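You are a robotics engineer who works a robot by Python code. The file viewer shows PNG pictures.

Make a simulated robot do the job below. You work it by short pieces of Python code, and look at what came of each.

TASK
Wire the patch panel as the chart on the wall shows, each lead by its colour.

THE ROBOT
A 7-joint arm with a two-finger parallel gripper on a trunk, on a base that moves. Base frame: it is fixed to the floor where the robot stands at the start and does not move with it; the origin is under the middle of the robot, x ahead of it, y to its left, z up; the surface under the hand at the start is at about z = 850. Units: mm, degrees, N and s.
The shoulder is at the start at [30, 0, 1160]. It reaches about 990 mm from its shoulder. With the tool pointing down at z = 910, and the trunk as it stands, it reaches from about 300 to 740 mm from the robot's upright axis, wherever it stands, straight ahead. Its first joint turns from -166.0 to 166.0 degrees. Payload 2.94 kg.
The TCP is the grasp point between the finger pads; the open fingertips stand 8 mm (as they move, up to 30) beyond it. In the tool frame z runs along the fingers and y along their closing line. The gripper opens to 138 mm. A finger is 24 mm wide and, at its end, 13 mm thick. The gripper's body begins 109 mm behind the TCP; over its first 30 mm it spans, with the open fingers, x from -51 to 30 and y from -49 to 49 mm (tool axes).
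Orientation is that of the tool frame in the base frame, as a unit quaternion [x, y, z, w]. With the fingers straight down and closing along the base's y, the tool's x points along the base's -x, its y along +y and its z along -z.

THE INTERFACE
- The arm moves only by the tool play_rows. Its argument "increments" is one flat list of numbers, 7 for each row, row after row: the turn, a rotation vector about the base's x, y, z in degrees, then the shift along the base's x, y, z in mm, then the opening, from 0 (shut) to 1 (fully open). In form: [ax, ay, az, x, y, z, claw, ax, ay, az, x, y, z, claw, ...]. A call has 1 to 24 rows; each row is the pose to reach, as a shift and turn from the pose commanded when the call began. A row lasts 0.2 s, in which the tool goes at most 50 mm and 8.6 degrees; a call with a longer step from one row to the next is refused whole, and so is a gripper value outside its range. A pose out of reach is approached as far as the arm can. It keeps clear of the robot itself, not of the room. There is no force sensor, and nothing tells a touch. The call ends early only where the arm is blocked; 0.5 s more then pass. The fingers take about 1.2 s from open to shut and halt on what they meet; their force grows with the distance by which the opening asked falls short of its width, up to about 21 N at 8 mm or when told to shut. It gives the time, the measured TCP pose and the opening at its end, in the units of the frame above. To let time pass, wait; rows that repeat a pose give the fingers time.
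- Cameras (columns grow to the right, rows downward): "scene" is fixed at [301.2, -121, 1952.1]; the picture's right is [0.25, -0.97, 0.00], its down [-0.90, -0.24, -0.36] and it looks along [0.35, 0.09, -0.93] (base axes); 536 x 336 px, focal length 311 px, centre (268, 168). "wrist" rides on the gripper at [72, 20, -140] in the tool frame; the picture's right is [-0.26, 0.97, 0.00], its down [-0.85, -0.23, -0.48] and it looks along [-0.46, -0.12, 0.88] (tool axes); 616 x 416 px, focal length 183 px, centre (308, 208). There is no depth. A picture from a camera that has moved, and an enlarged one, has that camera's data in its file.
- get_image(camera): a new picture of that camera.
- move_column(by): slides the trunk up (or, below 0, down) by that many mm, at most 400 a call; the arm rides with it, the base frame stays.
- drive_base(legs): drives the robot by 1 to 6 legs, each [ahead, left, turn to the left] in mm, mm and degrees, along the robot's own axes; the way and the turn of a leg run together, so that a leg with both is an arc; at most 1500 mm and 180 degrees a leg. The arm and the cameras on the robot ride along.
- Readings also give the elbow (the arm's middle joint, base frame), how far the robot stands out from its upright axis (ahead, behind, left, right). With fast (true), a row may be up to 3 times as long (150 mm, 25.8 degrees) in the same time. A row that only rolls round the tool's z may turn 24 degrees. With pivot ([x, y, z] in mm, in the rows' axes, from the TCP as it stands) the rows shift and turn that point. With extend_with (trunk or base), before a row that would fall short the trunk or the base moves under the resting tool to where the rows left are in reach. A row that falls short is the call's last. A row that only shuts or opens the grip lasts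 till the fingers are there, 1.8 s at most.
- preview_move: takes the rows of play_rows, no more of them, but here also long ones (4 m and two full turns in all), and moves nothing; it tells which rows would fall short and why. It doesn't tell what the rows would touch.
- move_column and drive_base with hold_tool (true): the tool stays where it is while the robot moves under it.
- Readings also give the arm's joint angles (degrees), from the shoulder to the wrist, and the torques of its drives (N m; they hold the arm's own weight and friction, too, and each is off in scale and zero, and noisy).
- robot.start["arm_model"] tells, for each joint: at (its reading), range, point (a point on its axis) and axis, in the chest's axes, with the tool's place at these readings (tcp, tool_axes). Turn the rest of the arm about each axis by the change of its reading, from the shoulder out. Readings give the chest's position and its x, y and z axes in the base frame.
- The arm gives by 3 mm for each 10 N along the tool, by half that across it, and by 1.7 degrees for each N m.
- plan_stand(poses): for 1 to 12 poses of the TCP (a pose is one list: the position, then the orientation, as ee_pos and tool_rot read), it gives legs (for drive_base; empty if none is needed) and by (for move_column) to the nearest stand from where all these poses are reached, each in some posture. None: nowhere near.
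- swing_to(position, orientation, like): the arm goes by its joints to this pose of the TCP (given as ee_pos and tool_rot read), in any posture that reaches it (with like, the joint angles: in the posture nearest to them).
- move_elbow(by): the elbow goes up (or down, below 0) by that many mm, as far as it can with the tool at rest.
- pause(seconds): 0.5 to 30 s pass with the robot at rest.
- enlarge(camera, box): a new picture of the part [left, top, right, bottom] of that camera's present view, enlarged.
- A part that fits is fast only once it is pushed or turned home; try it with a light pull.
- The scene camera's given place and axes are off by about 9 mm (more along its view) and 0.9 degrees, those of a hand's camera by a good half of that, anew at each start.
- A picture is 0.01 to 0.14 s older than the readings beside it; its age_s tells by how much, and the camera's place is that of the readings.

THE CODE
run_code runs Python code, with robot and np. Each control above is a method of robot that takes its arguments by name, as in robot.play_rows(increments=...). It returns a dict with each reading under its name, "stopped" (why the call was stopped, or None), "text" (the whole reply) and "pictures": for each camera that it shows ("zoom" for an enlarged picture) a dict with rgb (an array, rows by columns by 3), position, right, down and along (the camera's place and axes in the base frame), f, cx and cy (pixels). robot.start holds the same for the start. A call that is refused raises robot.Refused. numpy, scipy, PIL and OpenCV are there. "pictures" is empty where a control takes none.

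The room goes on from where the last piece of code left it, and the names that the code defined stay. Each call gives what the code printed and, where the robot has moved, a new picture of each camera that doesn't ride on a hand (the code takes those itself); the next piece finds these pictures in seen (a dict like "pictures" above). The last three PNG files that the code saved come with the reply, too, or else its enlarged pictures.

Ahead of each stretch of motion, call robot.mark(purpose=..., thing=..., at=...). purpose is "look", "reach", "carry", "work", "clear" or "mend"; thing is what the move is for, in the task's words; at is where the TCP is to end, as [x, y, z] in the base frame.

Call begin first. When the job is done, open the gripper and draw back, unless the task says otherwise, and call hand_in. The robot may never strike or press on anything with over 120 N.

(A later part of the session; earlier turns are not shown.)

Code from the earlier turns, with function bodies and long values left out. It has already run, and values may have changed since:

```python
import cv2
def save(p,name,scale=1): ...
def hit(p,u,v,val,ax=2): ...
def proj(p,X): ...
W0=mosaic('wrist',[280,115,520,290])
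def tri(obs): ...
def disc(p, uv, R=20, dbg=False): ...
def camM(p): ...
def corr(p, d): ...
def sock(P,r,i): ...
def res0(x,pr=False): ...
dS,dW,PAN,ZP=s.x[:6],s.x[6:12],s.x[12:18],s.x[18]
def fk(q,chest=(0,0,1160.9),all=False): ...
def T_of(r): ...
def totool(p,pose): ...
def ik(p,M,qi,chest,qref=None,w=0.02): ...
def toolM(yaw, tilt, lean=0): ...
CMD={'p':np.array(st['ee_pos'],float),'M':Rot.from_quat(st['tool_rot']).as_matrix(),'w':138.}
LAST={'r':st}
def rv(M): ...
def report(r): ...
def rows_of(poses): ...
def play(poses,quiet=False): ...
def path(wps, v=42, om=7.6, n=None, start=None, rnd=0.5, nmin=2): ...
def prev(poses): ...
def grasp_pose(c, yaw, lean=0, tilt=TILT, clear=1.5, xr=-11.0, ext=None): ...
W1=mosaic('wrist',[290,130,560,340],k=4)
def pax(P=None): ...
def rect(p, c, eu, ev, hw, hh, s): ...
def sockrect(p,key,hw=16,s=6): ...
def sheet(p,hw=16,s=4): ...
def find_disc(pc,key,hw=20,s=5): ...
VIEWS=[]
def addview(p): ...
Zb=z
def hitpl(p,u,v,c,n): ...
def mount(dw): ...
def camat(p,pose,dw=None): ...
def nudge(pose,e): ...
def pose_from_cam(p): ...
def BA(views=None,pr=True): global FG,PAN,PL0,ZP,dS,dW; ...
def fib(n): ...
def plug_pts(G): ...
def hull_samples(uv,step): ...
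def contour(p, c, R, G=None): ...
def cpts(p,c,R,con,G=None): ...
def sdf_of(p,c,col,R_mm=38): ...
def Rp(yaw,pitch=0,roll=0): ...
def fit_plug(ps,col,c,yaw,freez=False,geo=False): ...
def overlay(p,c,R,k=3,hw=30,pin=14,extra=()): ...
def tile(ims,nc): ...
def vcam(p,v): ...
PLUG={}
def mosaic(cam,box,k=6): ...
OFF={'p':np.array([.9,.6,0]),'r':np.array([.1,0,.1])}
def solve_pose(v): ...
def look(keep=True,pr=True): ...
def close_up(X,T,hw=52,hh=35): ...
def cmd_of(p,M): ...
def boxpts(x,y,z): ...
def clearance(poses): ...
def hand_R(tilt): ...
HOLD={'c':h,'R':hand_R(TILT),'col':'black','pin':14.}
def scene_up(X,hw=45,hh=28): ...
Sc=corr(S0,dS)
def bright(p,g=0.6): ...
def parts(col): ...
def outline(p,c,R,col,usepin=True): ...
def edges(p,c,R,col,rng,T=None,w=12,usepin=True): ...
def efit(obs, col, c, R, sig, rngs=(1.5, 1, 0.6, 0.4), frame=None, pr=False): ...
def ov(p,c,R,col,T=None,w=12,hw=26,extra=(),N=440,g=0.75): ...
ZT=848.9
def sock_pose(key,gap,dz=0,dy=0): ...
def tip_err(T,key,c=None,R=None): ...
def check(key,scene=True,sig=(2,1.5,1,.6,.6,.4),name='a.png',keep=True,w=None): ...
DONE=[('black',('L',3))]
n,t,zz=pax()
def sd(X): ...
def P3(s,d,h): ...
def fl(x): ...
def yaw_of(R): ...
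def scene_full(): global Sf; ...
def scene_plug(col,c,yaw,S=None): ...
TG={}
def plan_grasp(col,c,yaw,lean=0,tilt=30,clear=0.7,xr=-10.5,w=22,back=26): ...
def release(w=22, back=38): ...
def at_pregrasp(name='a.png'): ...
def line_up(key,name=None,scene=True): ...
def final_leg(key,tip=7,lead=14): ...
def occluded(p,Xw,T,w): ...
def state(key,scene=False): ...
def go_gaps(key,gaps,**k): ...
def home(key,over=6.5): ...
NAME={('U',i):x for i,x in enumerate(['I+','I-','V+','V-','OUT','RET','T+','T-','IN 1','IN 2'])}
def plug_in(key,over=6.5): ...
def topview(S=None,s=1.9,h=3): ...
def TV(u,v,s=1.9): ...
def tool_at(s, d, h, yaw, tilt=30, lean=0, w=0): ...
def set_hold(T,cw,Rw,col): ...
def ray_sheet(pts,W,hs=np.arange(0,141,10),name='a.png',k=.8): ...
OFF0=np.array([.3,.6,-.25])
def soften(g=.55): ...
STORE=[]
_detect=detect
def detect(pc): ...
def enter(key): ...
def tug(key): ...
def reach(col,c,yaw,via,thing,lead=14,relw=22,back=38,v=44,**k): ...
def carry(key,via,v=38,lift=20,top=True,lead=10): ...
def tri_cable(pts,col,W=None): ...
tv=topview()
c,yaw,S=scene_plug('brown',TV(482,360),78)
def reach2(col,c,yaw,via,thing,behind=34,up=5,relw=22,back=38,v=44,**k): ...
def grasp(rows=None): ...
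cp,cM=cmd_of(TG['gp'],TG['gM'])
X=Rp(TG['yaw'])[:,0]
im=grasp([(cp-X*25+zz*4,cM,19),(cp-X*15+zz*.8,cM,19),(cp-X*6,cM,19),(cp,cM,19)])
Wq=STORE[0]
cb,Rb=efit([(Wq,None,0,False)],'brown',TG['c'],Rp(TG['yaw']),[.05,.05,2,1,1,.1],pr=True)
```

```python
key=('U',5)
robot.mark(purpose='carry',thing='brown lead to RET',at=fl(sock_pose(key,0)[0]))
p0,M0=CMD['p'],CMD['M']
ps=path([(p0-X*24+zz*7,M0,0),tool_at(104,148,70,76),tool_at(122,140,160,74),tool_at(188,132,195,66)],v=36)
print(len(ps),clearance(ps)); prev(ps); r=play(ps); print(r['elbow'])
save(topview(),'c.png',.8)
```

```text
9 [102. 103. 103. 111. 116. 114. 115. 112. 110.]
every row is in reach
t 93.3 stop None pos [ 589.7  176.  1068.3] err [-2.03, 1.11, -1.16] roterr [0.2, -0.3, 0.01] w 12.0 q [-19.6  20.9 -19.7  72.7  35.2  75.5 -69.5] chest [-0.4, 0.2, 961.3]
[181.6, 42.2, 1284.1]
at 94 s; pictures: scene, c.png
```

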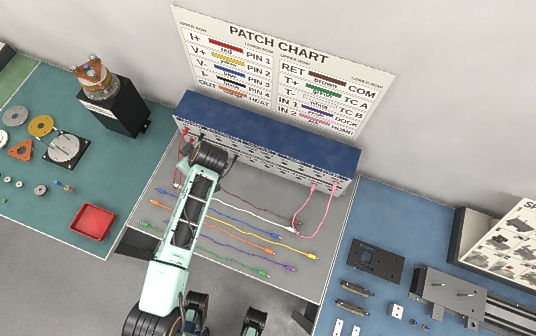

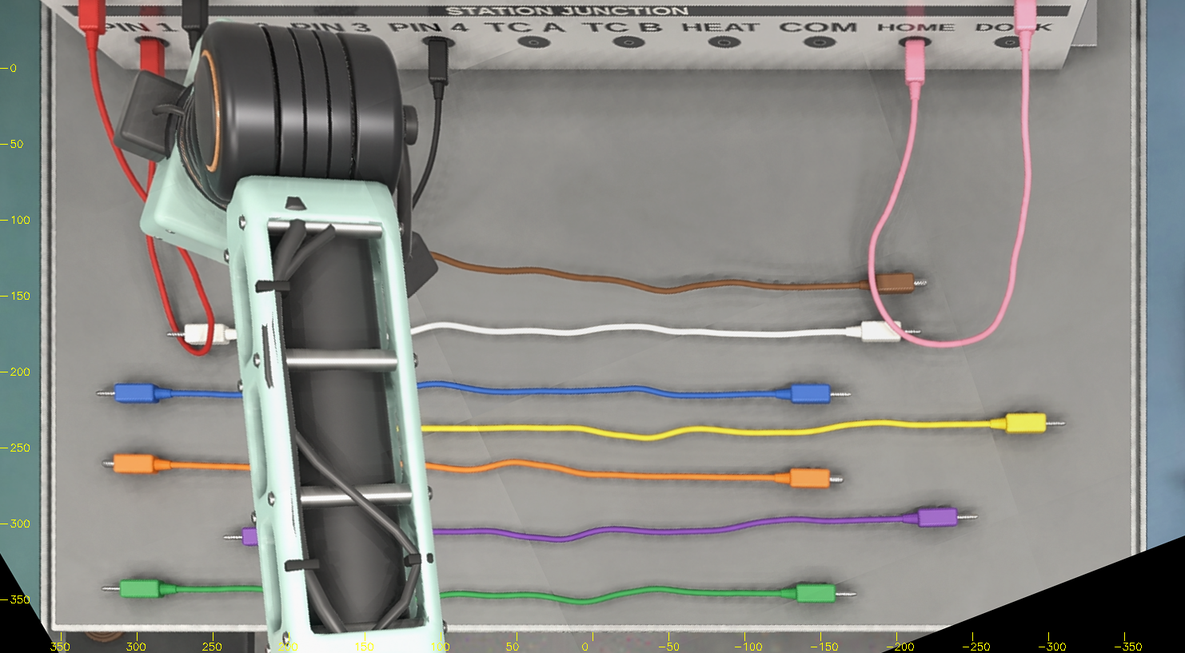

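```python
ps=path([tool_at(252,126,222,58)],v=26)
print(len(ps),clearance(ps)); r=play(ps); print(r['elbow'],r['joint torques'])
tv=topview(); save(tv,'c.png',.8); save(tv[60:480,900:1400],'a.png',2)
```

```text
4 [109. 108. 107. 107.]
t 95.3 stop None pos [ 602.3  238.8 1097.2] err [-0.45, 0.0, 0.74] roterr [0.19, -0.26, 0.09] w 12.0 q [-26.6  22.9 -19.7  65.4  31.   73.4 -52.2] chest [-0.6, 0.1, 961.3]
[186.7, 65.1, 1278.3] [0.75, -17.47, -0.8, -8.29, 0.7, -0.58, -0.04]
at 96 s; pictures: scene, c.png, a.png
```

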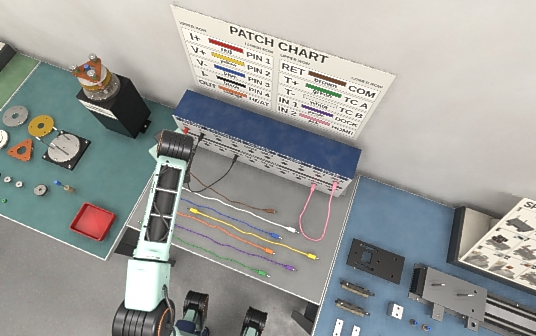

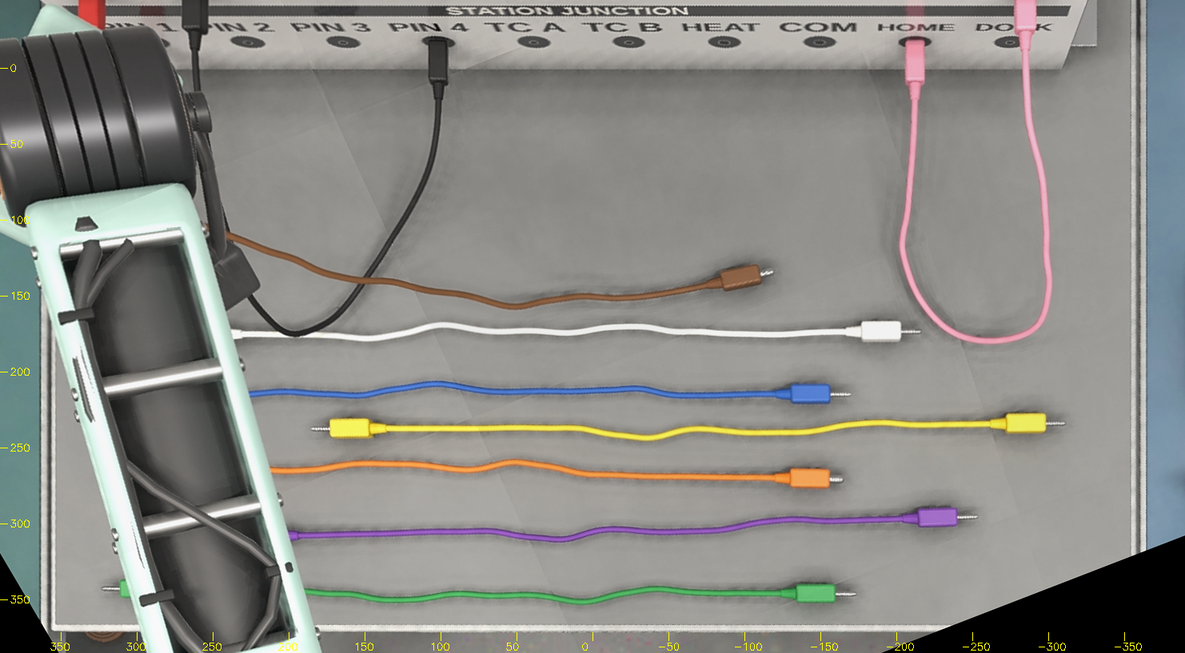

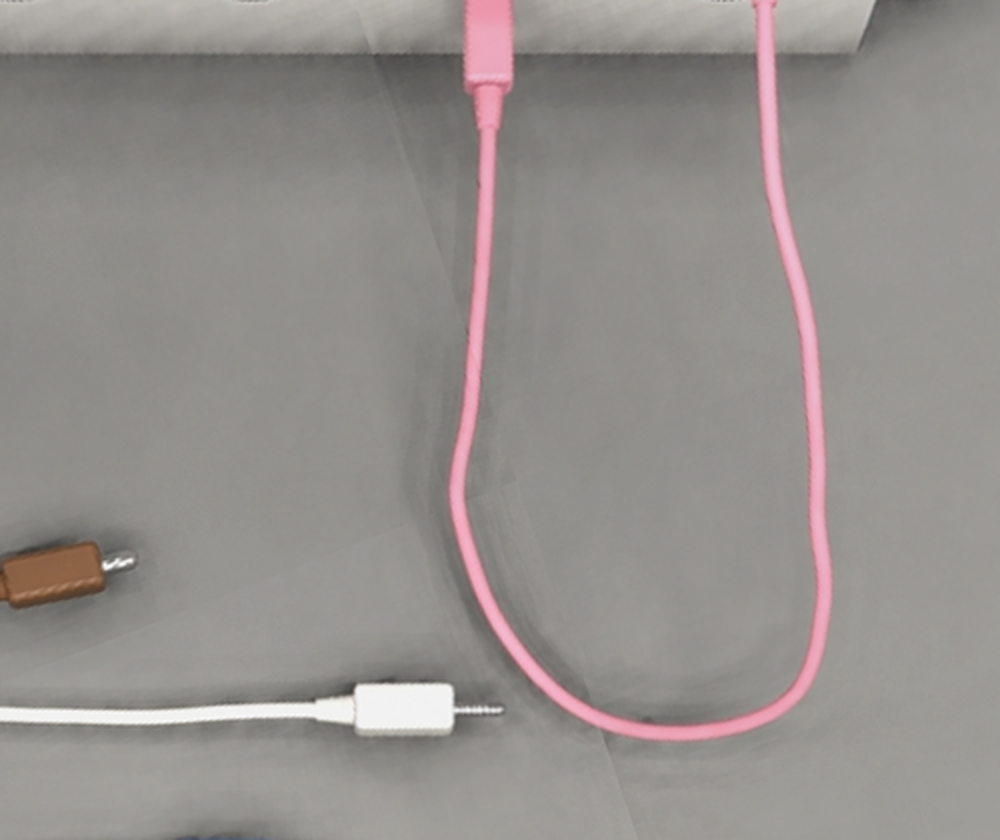

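```python
carry(key,[tool_at(190,100,212,28),tool_at(80,62,170,0)],lift=0)
```

```text
13 [103.  96.  90.  83.  75.  66.  57.  50.  43.  36.  31.  28.  18.]
every row is in reach
t 98.5 stop None pos [ 661.9  -40.3 1012.4] err [-0.07, -1.36, -0.47] roterr [-0.16, -0.01, 0.05] w 12.0 q [-24.6  22.3 -37.5  83.3  18.3  49.5  -9.5] chest [-0.6, 0.4, 961.5]
elbow [185.8, 47.6, 1284.4]
sockets U2 U3 U4 U6 U7 U8 L1 L2 L4 L5 L6 L7 L9 rms 0.66 true-read [ 0.11  0.03  0.04 -0.3   1.22  0.48] true-cmd [-0.05  0.02  0.09] [-0.36 -0.14  0.01]
 fit [-0.33 -0.    0.59 -0.28  0.02 -0.11  0.05] sd [1.31 0.99 0.49 0.29 0.13 0.21] n [55] rms 1.20
  tip: in -7.87 left -0.54 up 0.13 | face gap 16.87 | yaw 0.68 pitch(down) 0.03 roll -1.5
  tau6 -0.87
at 99 s; pictures: scene, a.png, b.png, c.png
```

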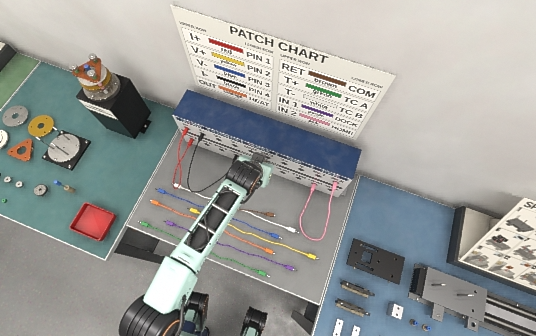

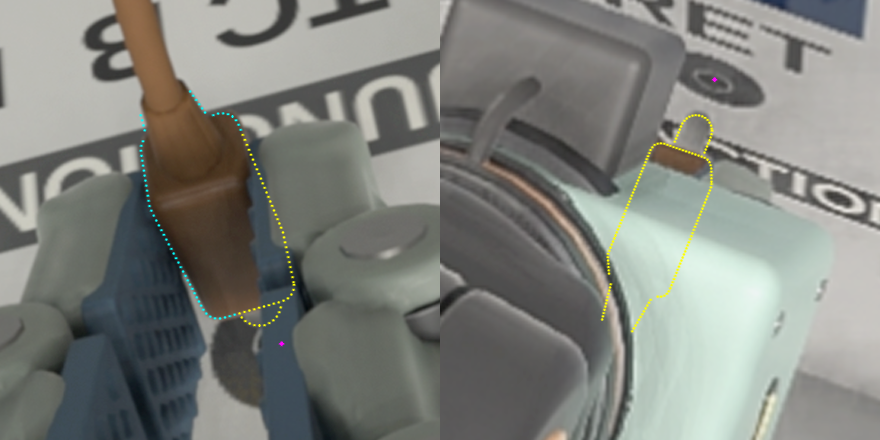

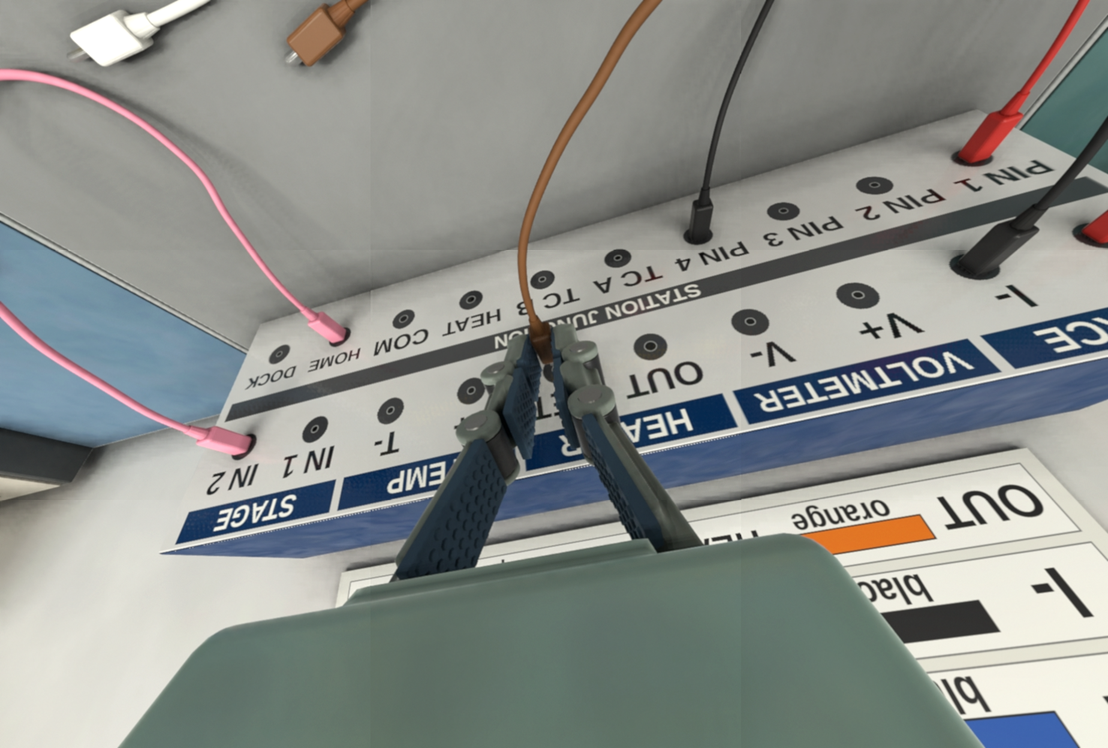

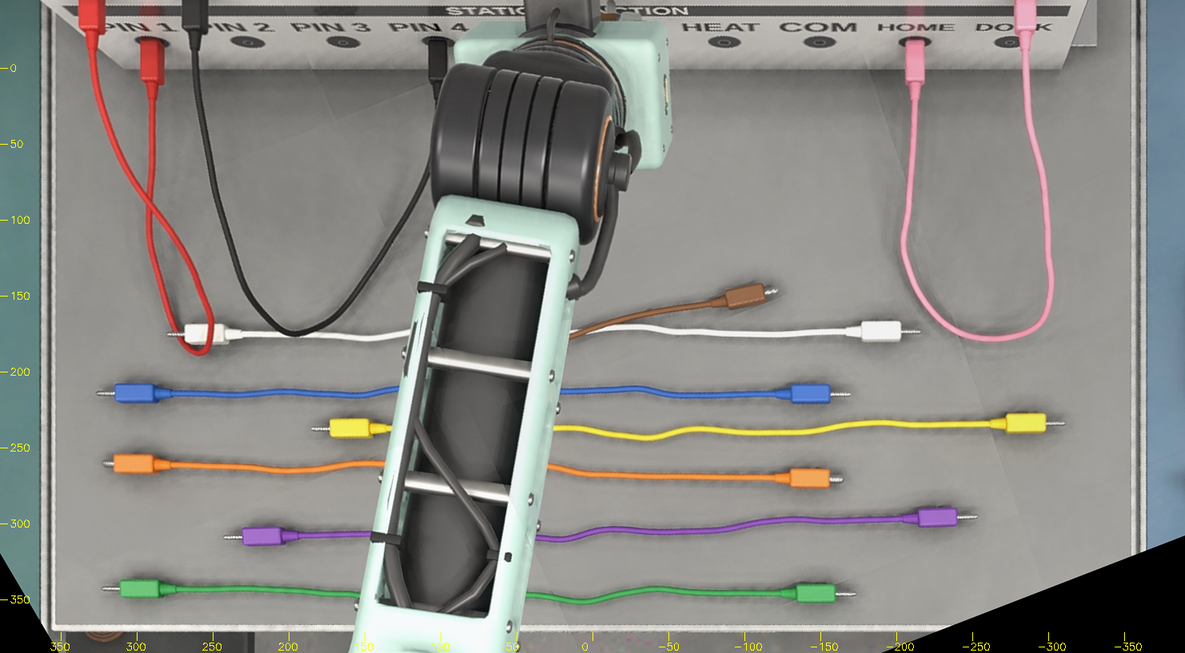

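```python
plug_in(key)
save(topview(),'c.png',.8)
```

```text
tip: in -7.87 left -0.54 up 0.13 | face gap 16.87 | yaw 0.68 pitch(down) 0.03 roll -1.5
  tip: in -2.63 left 0.10 up 0.04 | face gap 11.63 | yaw -0.21 pitch(down) -0.01 roll -1.5
  tip: in 2.21 left 0.19 up 0.43 | face gap 6.79 | yaw 0.21 pitch(down) -0.53 roll -1.1
  lag 2.3 push 4.5 N slip [0.23 0.01 0.06] w 12.0
  tip: in 8.98 left -0.10 up 0.31 | face gap 0.02 | yaw -0.35 pitch(down) 0.03 roll -0.8
  lag 6.3 push 13.2 N slip [ 0.26 -0.04  0.07] w 12.0
  tip: in 8.93 left -0.08 up 0.43 | face gap 0.07 | yaw -0.50 pitch(down) -1.07 roll -0.7
  lag -2.3 push -3.0 N slip [ 0.21 -0.02  0.07] w 12.0
HOLDS
at 102 s; pictures: scene, a.png, c.png
```

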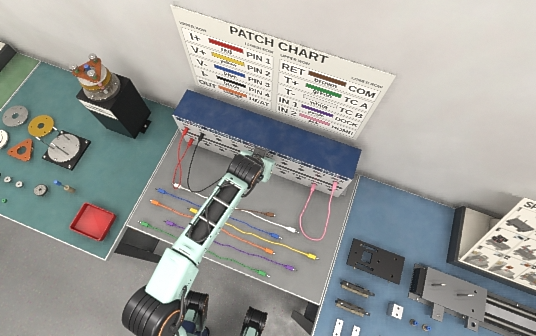

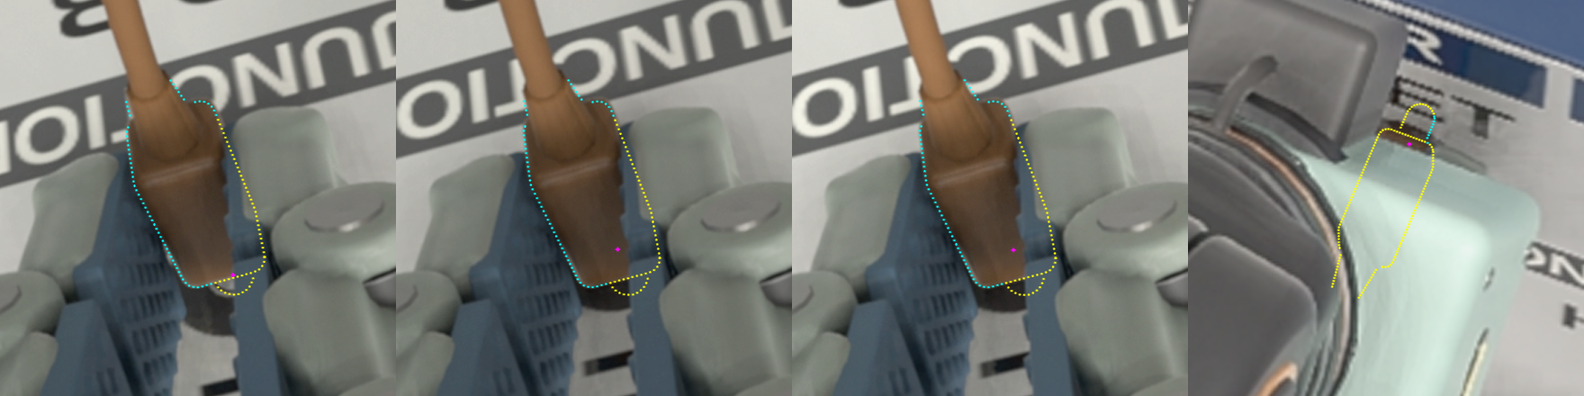

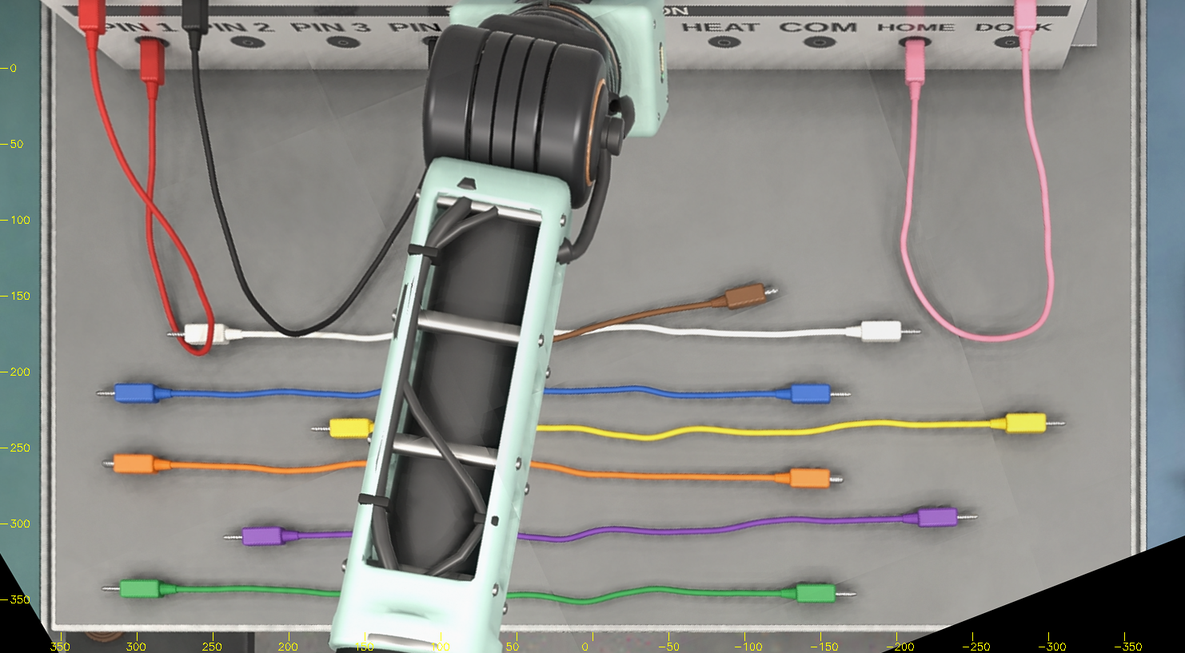

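```python
c,yaw,S=scene_plug('brown',TV(745/.8,295/.8),-84)
reach('brown',c,yaw,[tool_at(-60,90,165,-28),tool_at(-80,145,100,-68)],'brown lead, other plug',clear=2.5,xr=-10.5,w=20,relw=20)
```

```text
fit [-0.    0.   -0.96 -0.01 -0.3   0.    0.08] sd [0.05 0.05 0.47 0.17 0.1  0.05] n [139] rms 0.87
 plug brown [547.94 -98.12 854.7 ] yaw -84.6 sd [-101.16  150.98    5.8 ]
13 [ 12.  31.  48.  64.  76.  85.  93. 103. 112. 117. 112. 112. 111.]
every row is in reach
t 105.3 stop None pos [544.6 -68.  905.8] err [-0.37, 2.74, -0.35] roterr [-0.1, -0.01, -0.16] w 20.2 q [-50.2  39.3 -63.   93.1   5.3  60.7  77.7] chest [0.2, -0.3, 961.8]
elbow [206.2, 167.2, 1229.3]
sockets U6 U7 L5 L7 L9 rms 0.89 true-read [-0.11  0.03  0.06  1.44 -0.14 -0.92] true-cmd [-0.2   0.02 -0.1 ] [ 1.07  2.6  -1.27]
 fit [ 0.   -0.    0.45  0.12  0.17  0.    0.11] sd [0.05 0.05 0.31 0.16 0.05 0.05] n [86] rms 0.45
 plug [548.12 -98.23 854.7 ] yaw -84.1 moved [ 0.18 -0.1   0.  ]
at 105 s; pictures: scene, a.png, b.png
```

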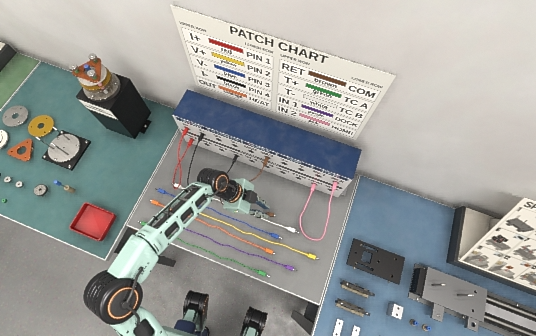

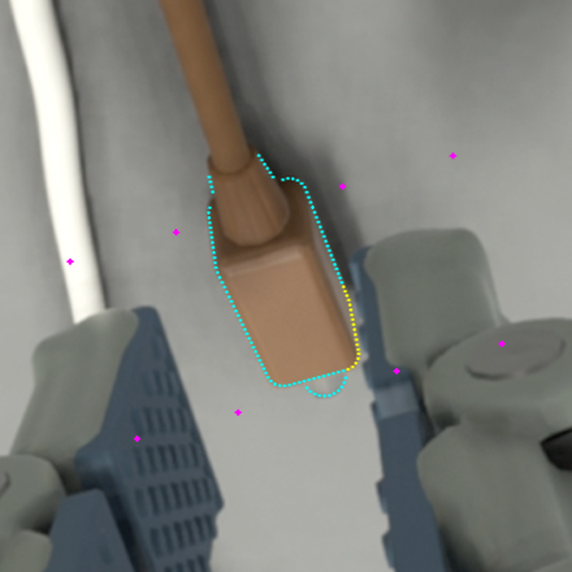

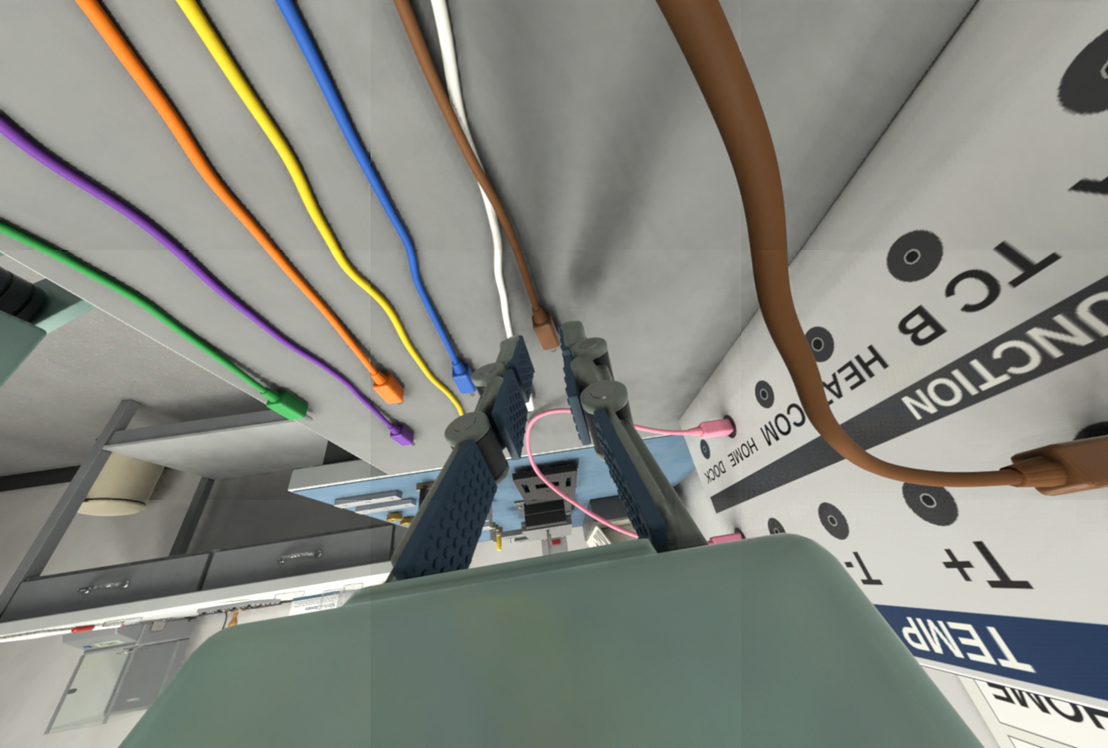

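```python
soften(); im=grasp()
key=('L',7)
carry(key,[tool_at(-122,115,52,-58),tool_at(-146,68,52,-20)],lift=18)
```

```text
t 106.9 stop None pos [546.2 -84.7 884.1] err [0.35, 0.2, -0.09] roterr [0.16, 0.15, -0.23] w 12.2 q [-47.8  39.9 -61.4  95.2   6.3  56.9  76. ] chest [0.1, -0.4, 961.8]
sockets U7 L6 L7 L9 rms 1.04 true-read [-0.   -0.04  0.16  0.48  1.38 -0.75] true-cmd [ 0.16  0.11 -0.07] [ 0.83  1.57 -0.84]
 fit [ 0.18 -0.04  0.15  0.33 -0.25  0.05  0.11] sd [1.22 0.39 0.46 0.32 0.12 0.19] n [51] rms 0.75
 in hand [ 0.84 -0.25 32.43] tip corner height 2.4 w 12.2
13 [108. 102.  97.  93.  87.  78.  70.  62.  54.  43.  33.  29.  19.]
every row is in reach
t 109.9 stop None pos [ 648.9 -157.9  926.9] err [0.0, 0.55, -0.57] roterr [-0.03, -0.01, -0.0] w 12.2 q [  0.6  24.4 -21.   91.3  23.1  38.3 -26.2] chest [0.1, -0.4, 961.8]
elbow [208.2, -12.1, 1276.3]
sockets U4 U6 U7 L4 L5 L6 L9 rms 0.54 true-read [ 0.01 -0.01  0.   -0.2   0.76 -0.02] true-cmd [-0.01 -0.02 -0.  ] [-0.2   1.31 -0.6 ]
 fit [ 0.29 -0.68  0.03  0.02  0.1   0.04  0.07] sd [1.16 0.95 0.43 0.27 0.11 0.2 ] n [53] rms 0.80
  tip: in -7.54 left 0.76 up -0.03 | face gap 16.54 | yaw 0.03 pitch(down) -0.69 roll 0.5
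  tau6 -0.78
at 110 s; pictures: scene, a.png, b.png, c.png
```

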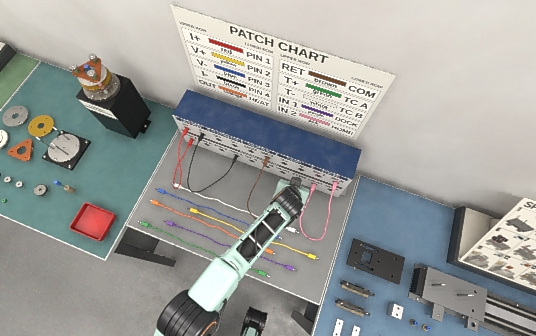

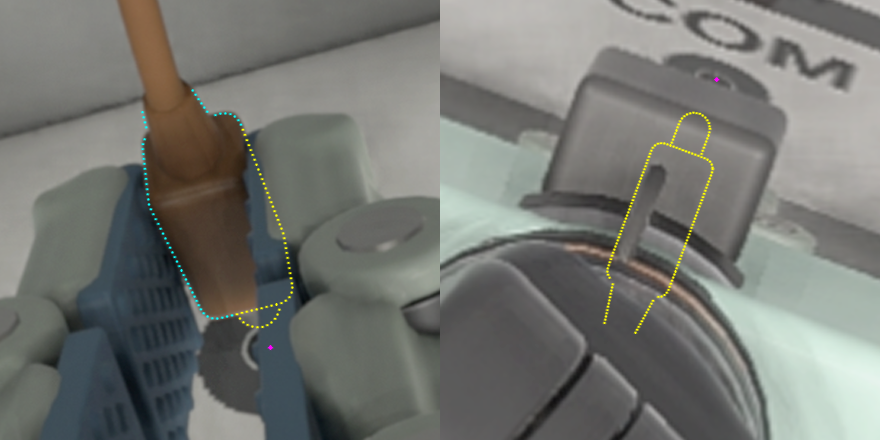

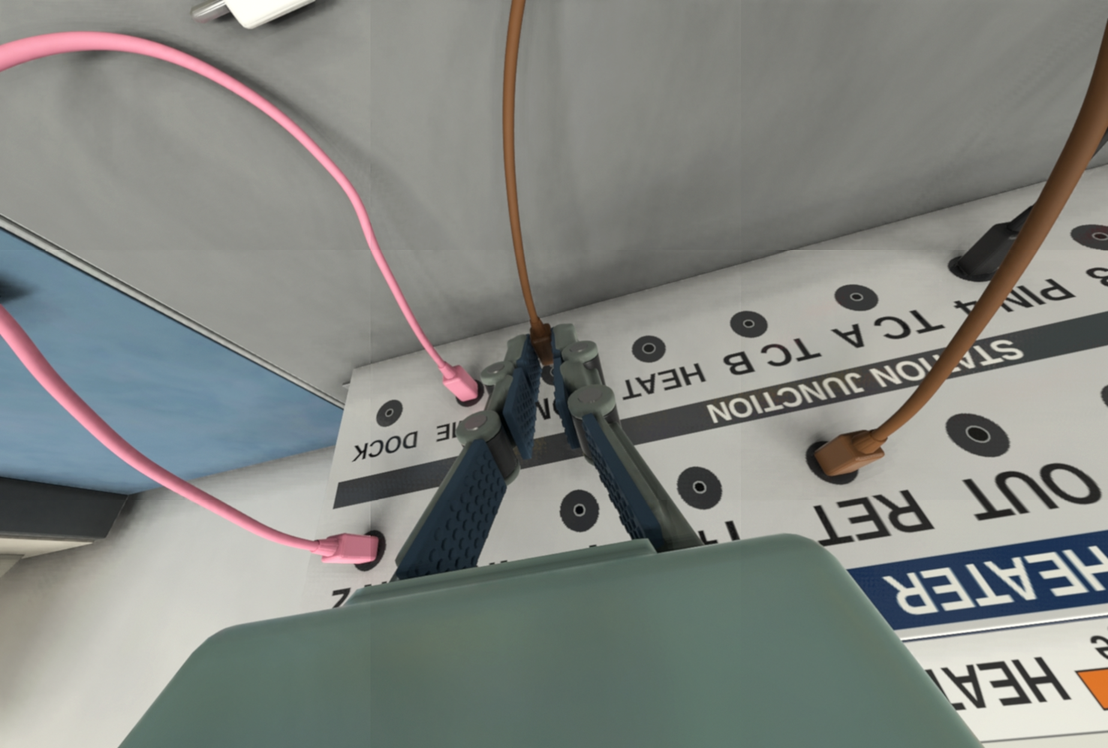

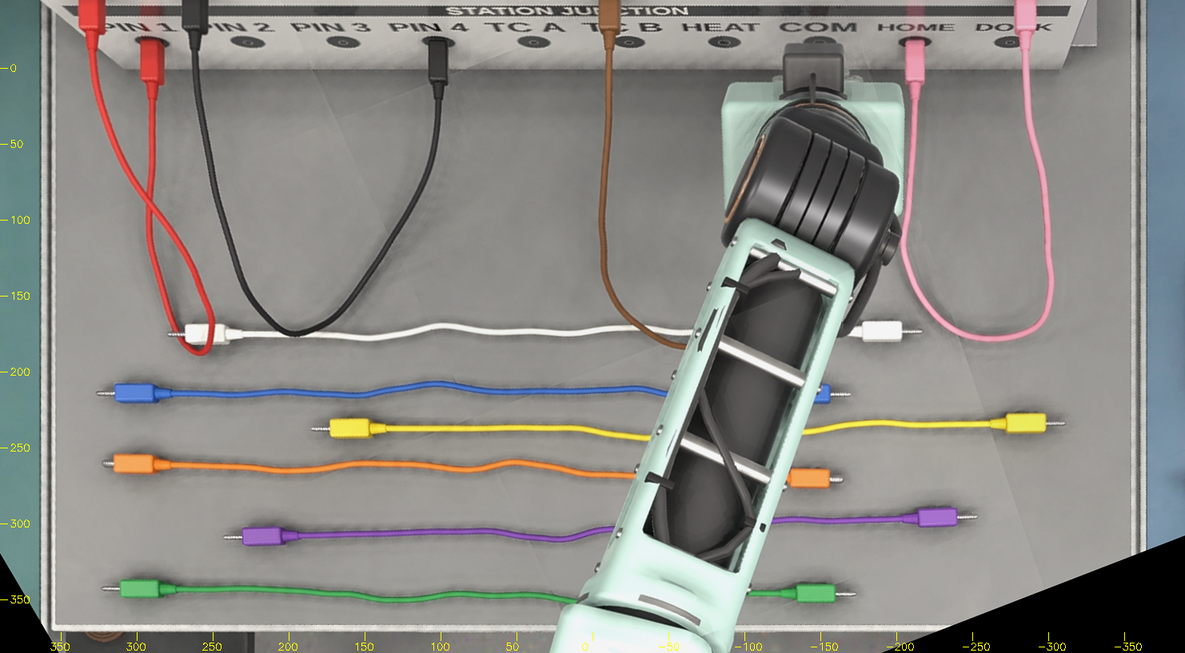

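```python
plug_in(key)
save(topview(),'c.png',.8)
```

```text
tip: in -7.54 left 0.76 up -0.03 | face gap 16.54 | yaw 0.03 pitch(down) -0.69 roll 0.5
  tip: in -1.88 left 0.23 up -0.74 | face gap 10.88 | yaw 0.01 pitch(down) -0.25 roll 0.3
  tip: in 2.06 left -0.08 up 0.79 | face gap 6.94 | yaw -0.45 pitch(down) 0.04 roll 1.2
  lag 2.1 push 3.5 N slip [-0.01 -0.19  0.04] w 12.2
  tip: in 8.60 left -0.10 up 0.57 | face gap 0.40 | yaw -0.22 pitch(down) 0.65 roll 1.1
  lag 6.2 push 11.9 N slip [-0.02 -0.17  0.04] w 12.2
  tip: in 8.61 left -0.13 up 0.65 | face gap 0.39 | yaw -0.21 pitch(down) -0.42 roll 1.0
  lag -2.3 push -2.0 N slip [-0.02 -0.16  0.04] w 12.2
HOLDS
at 113 s; pictures: scene, a.png, c.png
```

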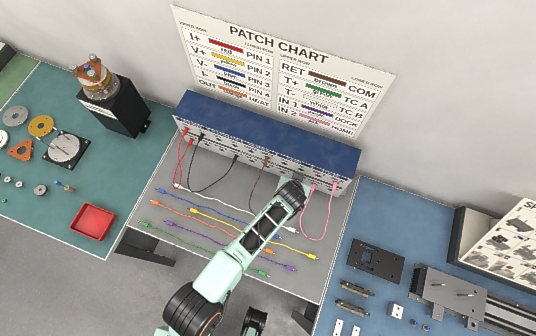

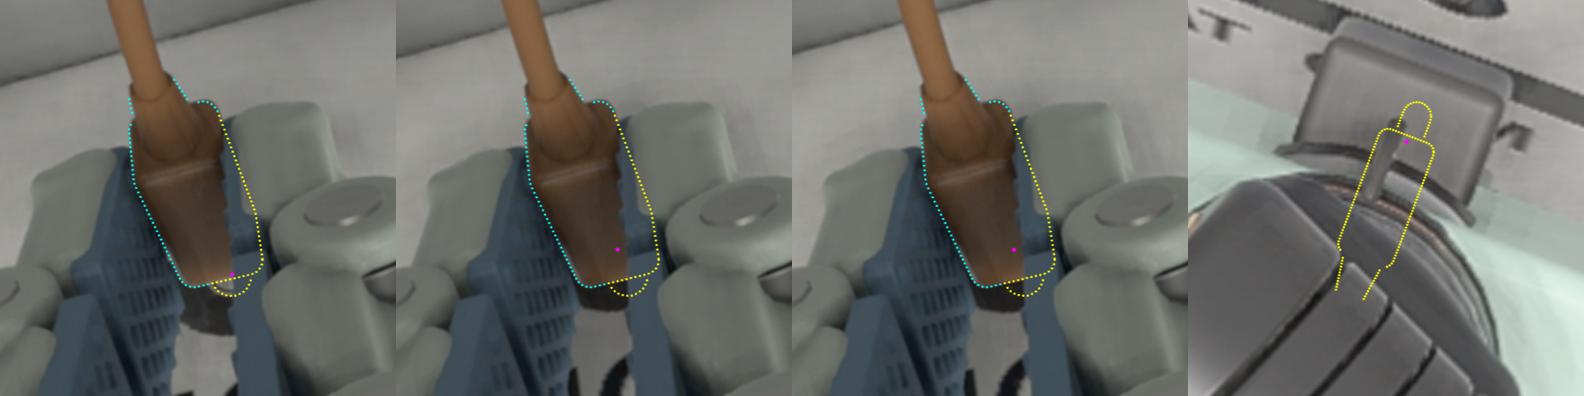

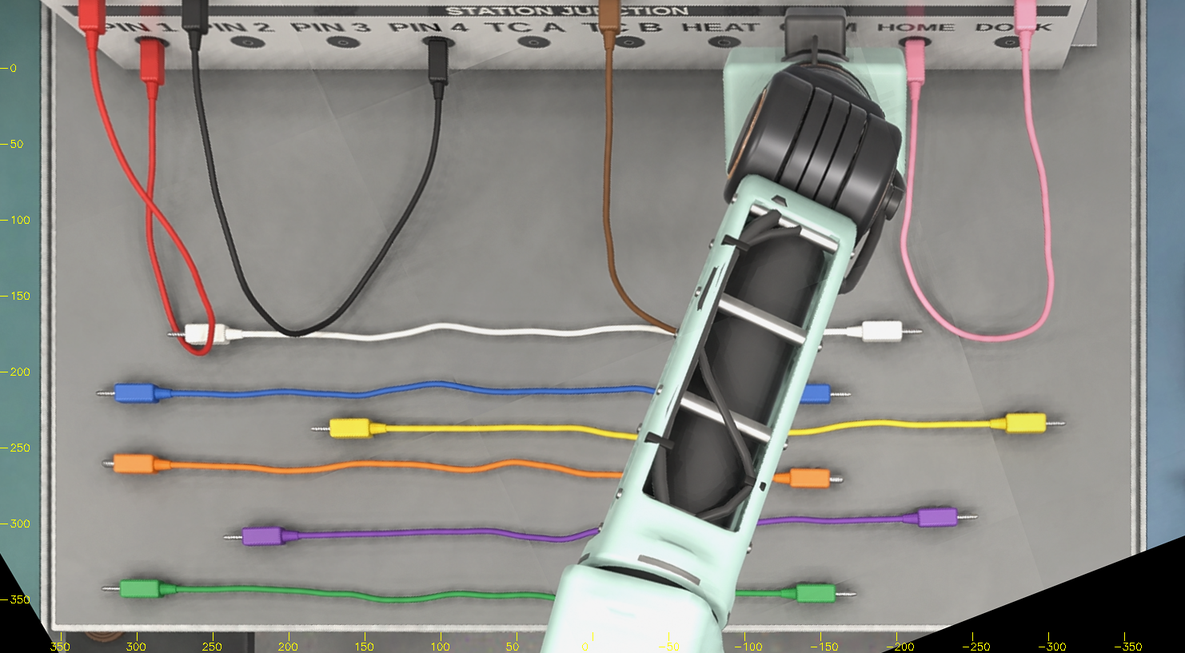

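```python
STORE.append(LAST['W'])
LS=4
def labrect(p,key,mx=0):
    return rect(p,sock(PAN,*key)+zz*21,-t,-zz,22+mx,10+mx,LS)
def gray(im): return im.astype(np.float32).mean(2)
def match(im,tp):
    R=cv2.matchTemplate(im,tp,cv2.TM_CCOEFF_NORMED); j,i=np.unravel_index(R.argmax(),R.shape)
    if not(0<i<R.shape[1]-1 and 0<j<R.shape[0]-1): return 0,np.zeros(2)
    dx=.5*(R[j,i-1]-R[j,i+1])/(R[j,i-1]-2*R[j,i]+R[j,i+1]); dy=.5*(R[j-1,i]-R[j+1,i])/(R[j-1,i]-2*R[j,i]+R[j+1,i])
    return R[j,i],(np.array([i+dx,j+dy])-(np.array(R.shape[::-1])-1)/2)/LS
def res_of(p,X):
    J=np.array([proj(p,X+t)-proj(p,X),proj(p,X+zz)-proj(p,X)]); return np.linalg.svd(J)[1][1]
def inview(p,X,m=0):
    if (X-p['position'])@p['along']<20: return False
    u=proj(p,X); H,W=p['rgb'].shape[:2]; return m<u[0]<W-m and m<u[1]<H-m
KEYS=[(r_,i) for r_ in 'UL' for i in range(10)]
views=[vcam(W0,VIEWS[0]),vcam(W1,VIEWS[1])]+[p for p in STORE if abs(p['along']@n)>.6]
TP={}; ims=[]
for k in KEYS:
    X=sock(PAN,*k)+zz*21; ref=cv2.GaussianBlur(gray(labrect(Sc,k)[0]),(0,0),2.5); cand=[]
    for p in views:
        if not inview(p,X,20): continue
        g_=gray(labrect(p,k,2)[0]); sc_,o=match(cv2.GaussianBlur(g_,(0,0),3),ref)
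        if sc_>.93 and res_of(p,X)>1.0: cand.append((res_of(p,X),g_[8:-8,8:-8],o))
    cand.sort(key=lambda a:-a[0]); cand=cand[:5]
    if cand:
        TP[k]=np.median([(a[1]-a[1].mean())/a[1].std() for a in cand],0).astype(np.float32)
        ims.append(np.repeat(np.clip(TP[k]*45+170,0,255).astype(np.uint8)[...,None],3,2))
        print(k,len(cand),'%.1f'%cand[0][0],np.array([match(cv2.copyMakeBorder(a[1],8,8,8,8,cv2.BORDER_REPLICATE),TP[k])[1] for a in cand]).std(0))
    else: print(k,'none'); ims.append(np.zeros((80,176,3),np.uint8))
save(tile(ims,5),'a.png',1.3)
```

```text
('U', 0) none
('U', 1) 2 2.3 [0.08 0.01]
('U', 2) 3 2.3 [0.04 0.02]
('U', 3) 3 2.4 [0.02 0.02]
('U', 4) 3 3.5 [0.03 0.01]
('U', 5) 5 3.9 [0.05 0.01]
('U', 6) 4 3.4 [0.03 0.04]
('U', 7) 4 2.4 [0.02 0.04]
('U', 8) 3 2.4 [0.02 0.02]
('U', 9) 2 1.5 [0.04 0.02]
('L', 0) 1 1.6 [0. 0.]
('L', 1) 2 1.6 [0.   0.02]
('L', 2) 1 1.6 [0. 0.]
('L', 3) 2 1.7 [0. 0.]
('L', 4) 5 2.4 [0.02 0.02]
('L', 5) 5 2.5 [0.01 0.01]
('L', 6) 5 2.6 [0.01 0.01]
('L', 7) 5 2.4 [0.02 0.03]
('L', 8) 3 1.7 [0.03 0.06]
('L', 9) 5 1.9 [0.04 0.07]
at 113 s; pictures: a.png
```

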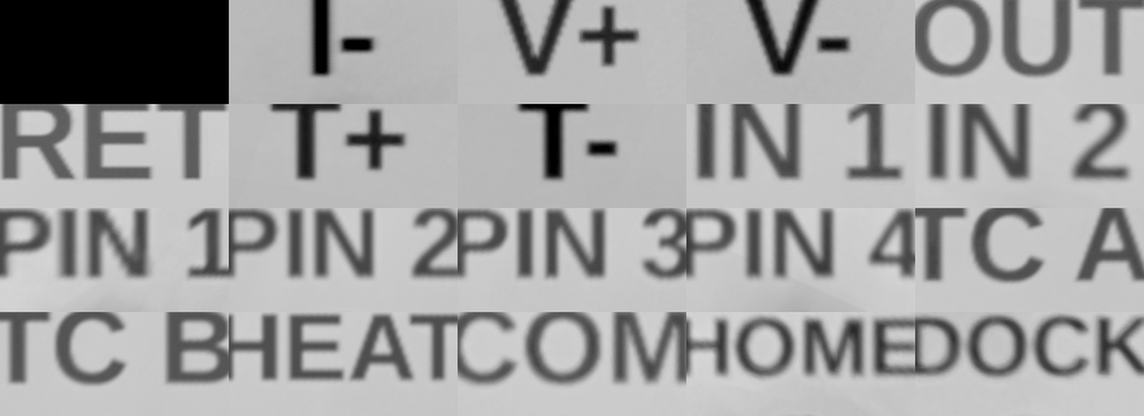

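```python
_sock=sock
def sock(P,r,i):
    if len(r)==2: return _sock(P,r[1],i)+np.array([0,0,21.])
    return _sock(P,r,i)
def detect(pc):
    o={k:v for k,v in _detect(pc).items() if k not in [d[1] for d in DONE]}
    for k,tp in TP.items():
        X=sock(PAN,*k)+zz*21
        if not inview(pc,X,15) or res_of(pc,X)<.55: continue
        sc_,d=match(gray(labrect(pc,k,5)[0]),tp)
        if sc_>.86: o[('t'+k[0],k[1])]=proj(pc,X-t*d[0]-zz*d[1])
    return o
T,Wf=look(keep=False); tip_err(T,('L',7))
c,yaw,S=scene_plug('white',TV(881/.8,331/.8),-95)
reach('white',c,yaw,[tool_at(-160,95,88,-32),tool_at(-168,160,72,-76)],'white lead, right plug',clear=1.4,w=22)
```

```text
sockets U4 U6 U7 L4 L5 L6 L9 tU5 tL4 tL5 tL6 tL9 rms 0.64 true-read [-0.04  0.06 -0.02  0.66  0.79 -1.14] true-cmd [-0.11 -0.04  0.07] [ 2.3   1.1  -0.48]
  tip: in 8.64 left 0.12 up 0.36 | face gap 0.36 | yaw 0.06 pitch(down) 0.22 roll 0.6
 fit [-0.    0.   -0.61  1.12 -1.13 -0.    0.01] sd [0.05 0.05 0.51 0.16 0.08 0.05] n [138] rms 0.62
 plug white [ 515.72 -184.79  854.7 ] yaw -95.6 sd [-190.75  173.88    5.8 ]
15 [ 13.  29.  44.  59.  72.  82.  91. 101. 111. 118. 121. 123. 124. 125. 125.]
every row is in reach
t 117.1 stop None pos [ 517.8 -156.7  904. ] err [-0.37, 0.72, -1.05] roterr [-0.2, -0.01, -0.09] w 22.4 q [-37.7  35.3 -57.1  94.2  -1.1  60.7  83.5] chest [0.4, -1.1, 959.7]
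elbow [222.9, 115.9, 1244.0]
sockets U8 L9 tU8 tU9 tL7 tL8 tL9 rms 0.86 true-read [ 0.05  0.01 -0.07  0.88  0.73  0.67] true-cmd [-0.15  0.01 -0.16] [ 0.51  1.45 -0.38]
 fit [ 0.   -0.    0.07 -0.3   0.13  0.    0.2 ] sd [0.05 0.05 0.3  0.16 0.05 0.05] n [96] rms 0.72
 plug [ 515.88 -184.51  854.7 ] yaw -95.5 moved [0.16 0.29 0.  ]
at 117 s; pictures: scene, a.png, b.png
```

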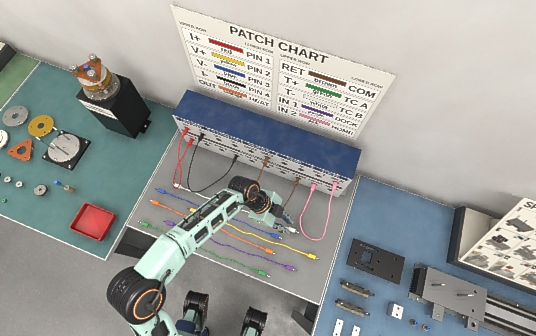

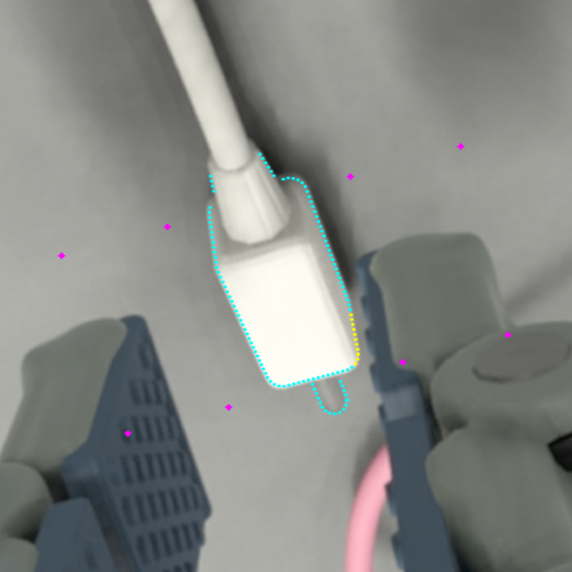

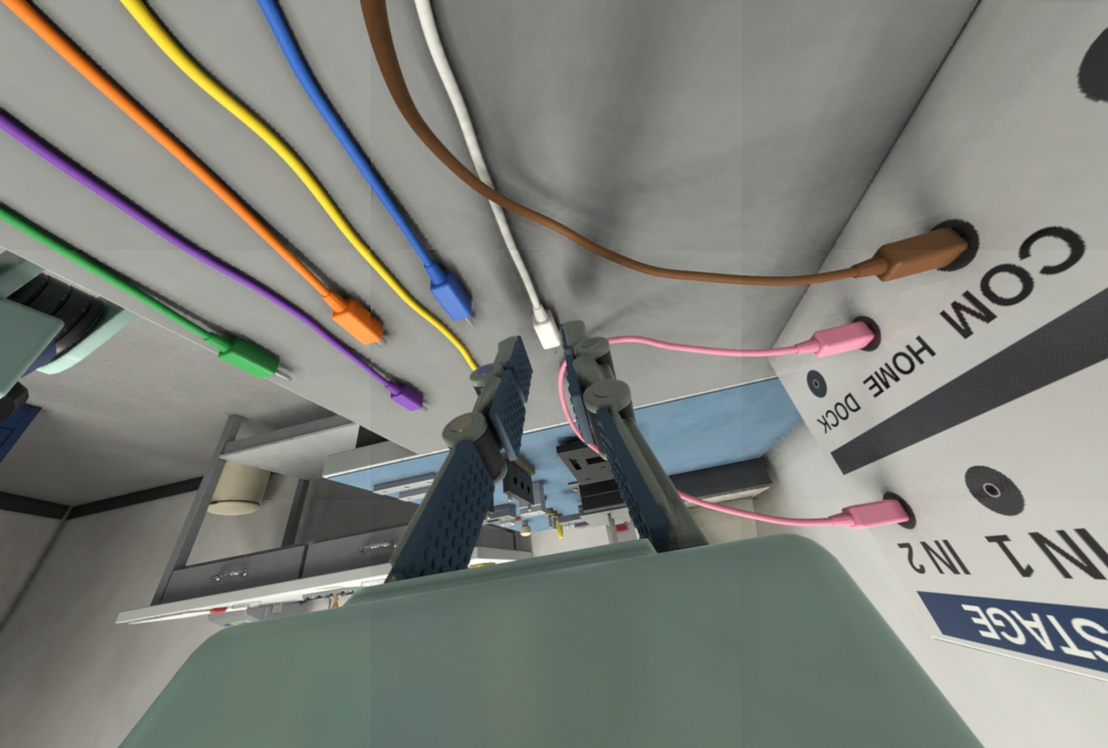

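```python
soften(); im=grasp(); assert 10.5<LAST['r']['width']<13.5
key=('U',7)
robot.mark(purpose='carry',thing='white lead to T-',at=fl(sock_pose(key,0)[0]))
p0,M0=CMD['p'],CMD['M']
ps=path([(p0+zz*18-n*4,M0,0),tool_at(-205,220,52,-98),tool_at(-280,238,110,-86),tool_at(-272,200,170,-50)],v=36)
print(len(ps),clearance(ps)); prev(ps); r=play(ps); print(r['elbow'])
save(topview(),'c.png',.8); T,Wf=look(keep=False); save(Wf,'b.png',.6)
```

```text
t 118.8 stop None pos [ 517.3 -170.3  882. ] err [0.38, 0.24, -0.6] roterr [0.16, 0.28, 0.19] w 12.1 q [-35.3  36.5 -55.7  96.   -0.1  57.   82. ] chest [0.4, -1.1, 959.7]
sockets U8 L9 tU9 tL8 tL9 rms 0.89 true-read [-0.03 -0.1   0.11  0.81  0.91  0.03] true-cmd [0.12 0.18 0.3 ] [ 1.19  1.15 -0.57]
 fit [-0.39 -0.11 -0.3   0.1  -0.38  0.04  0.07] sd [1.1  0.39 0.45 0.36 0.13 0.19] n [57] rms 0.87
 in hand [ 0.21 -0.38 31.32] tip corner height 1.1 w 12.1
11 [131. 152. 173. 185. 195. 201. 202. 194. 187. 181. 178.]
every row is in reach
t 121.4 stop None pos [ 474.2 -252.1 1044.3] err [1.85, 0.23, -0.16] roterr [-0.11, -0.14, -0.1] w 12.6 q [-41.5   0.5 -64.3 102.  -16.6  51.8  34.7] chest [0.5, -1.1, 959.5]
[64.3, -7.5, 1317.2]
sockets U6 U7 U8 L5 L6 L9 tU7 tU8 tU9 tL6 tL7 tL8 tL9 rms 0.67 true-read [-0.03 -0.   -0.03 -1.2   0.98 -0.05] true-cmd [-0.14 -0.14 -0.13] [ 0.65  1.21 -0.21]
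at 121 s; pictures: scene, c.png, b.png
```

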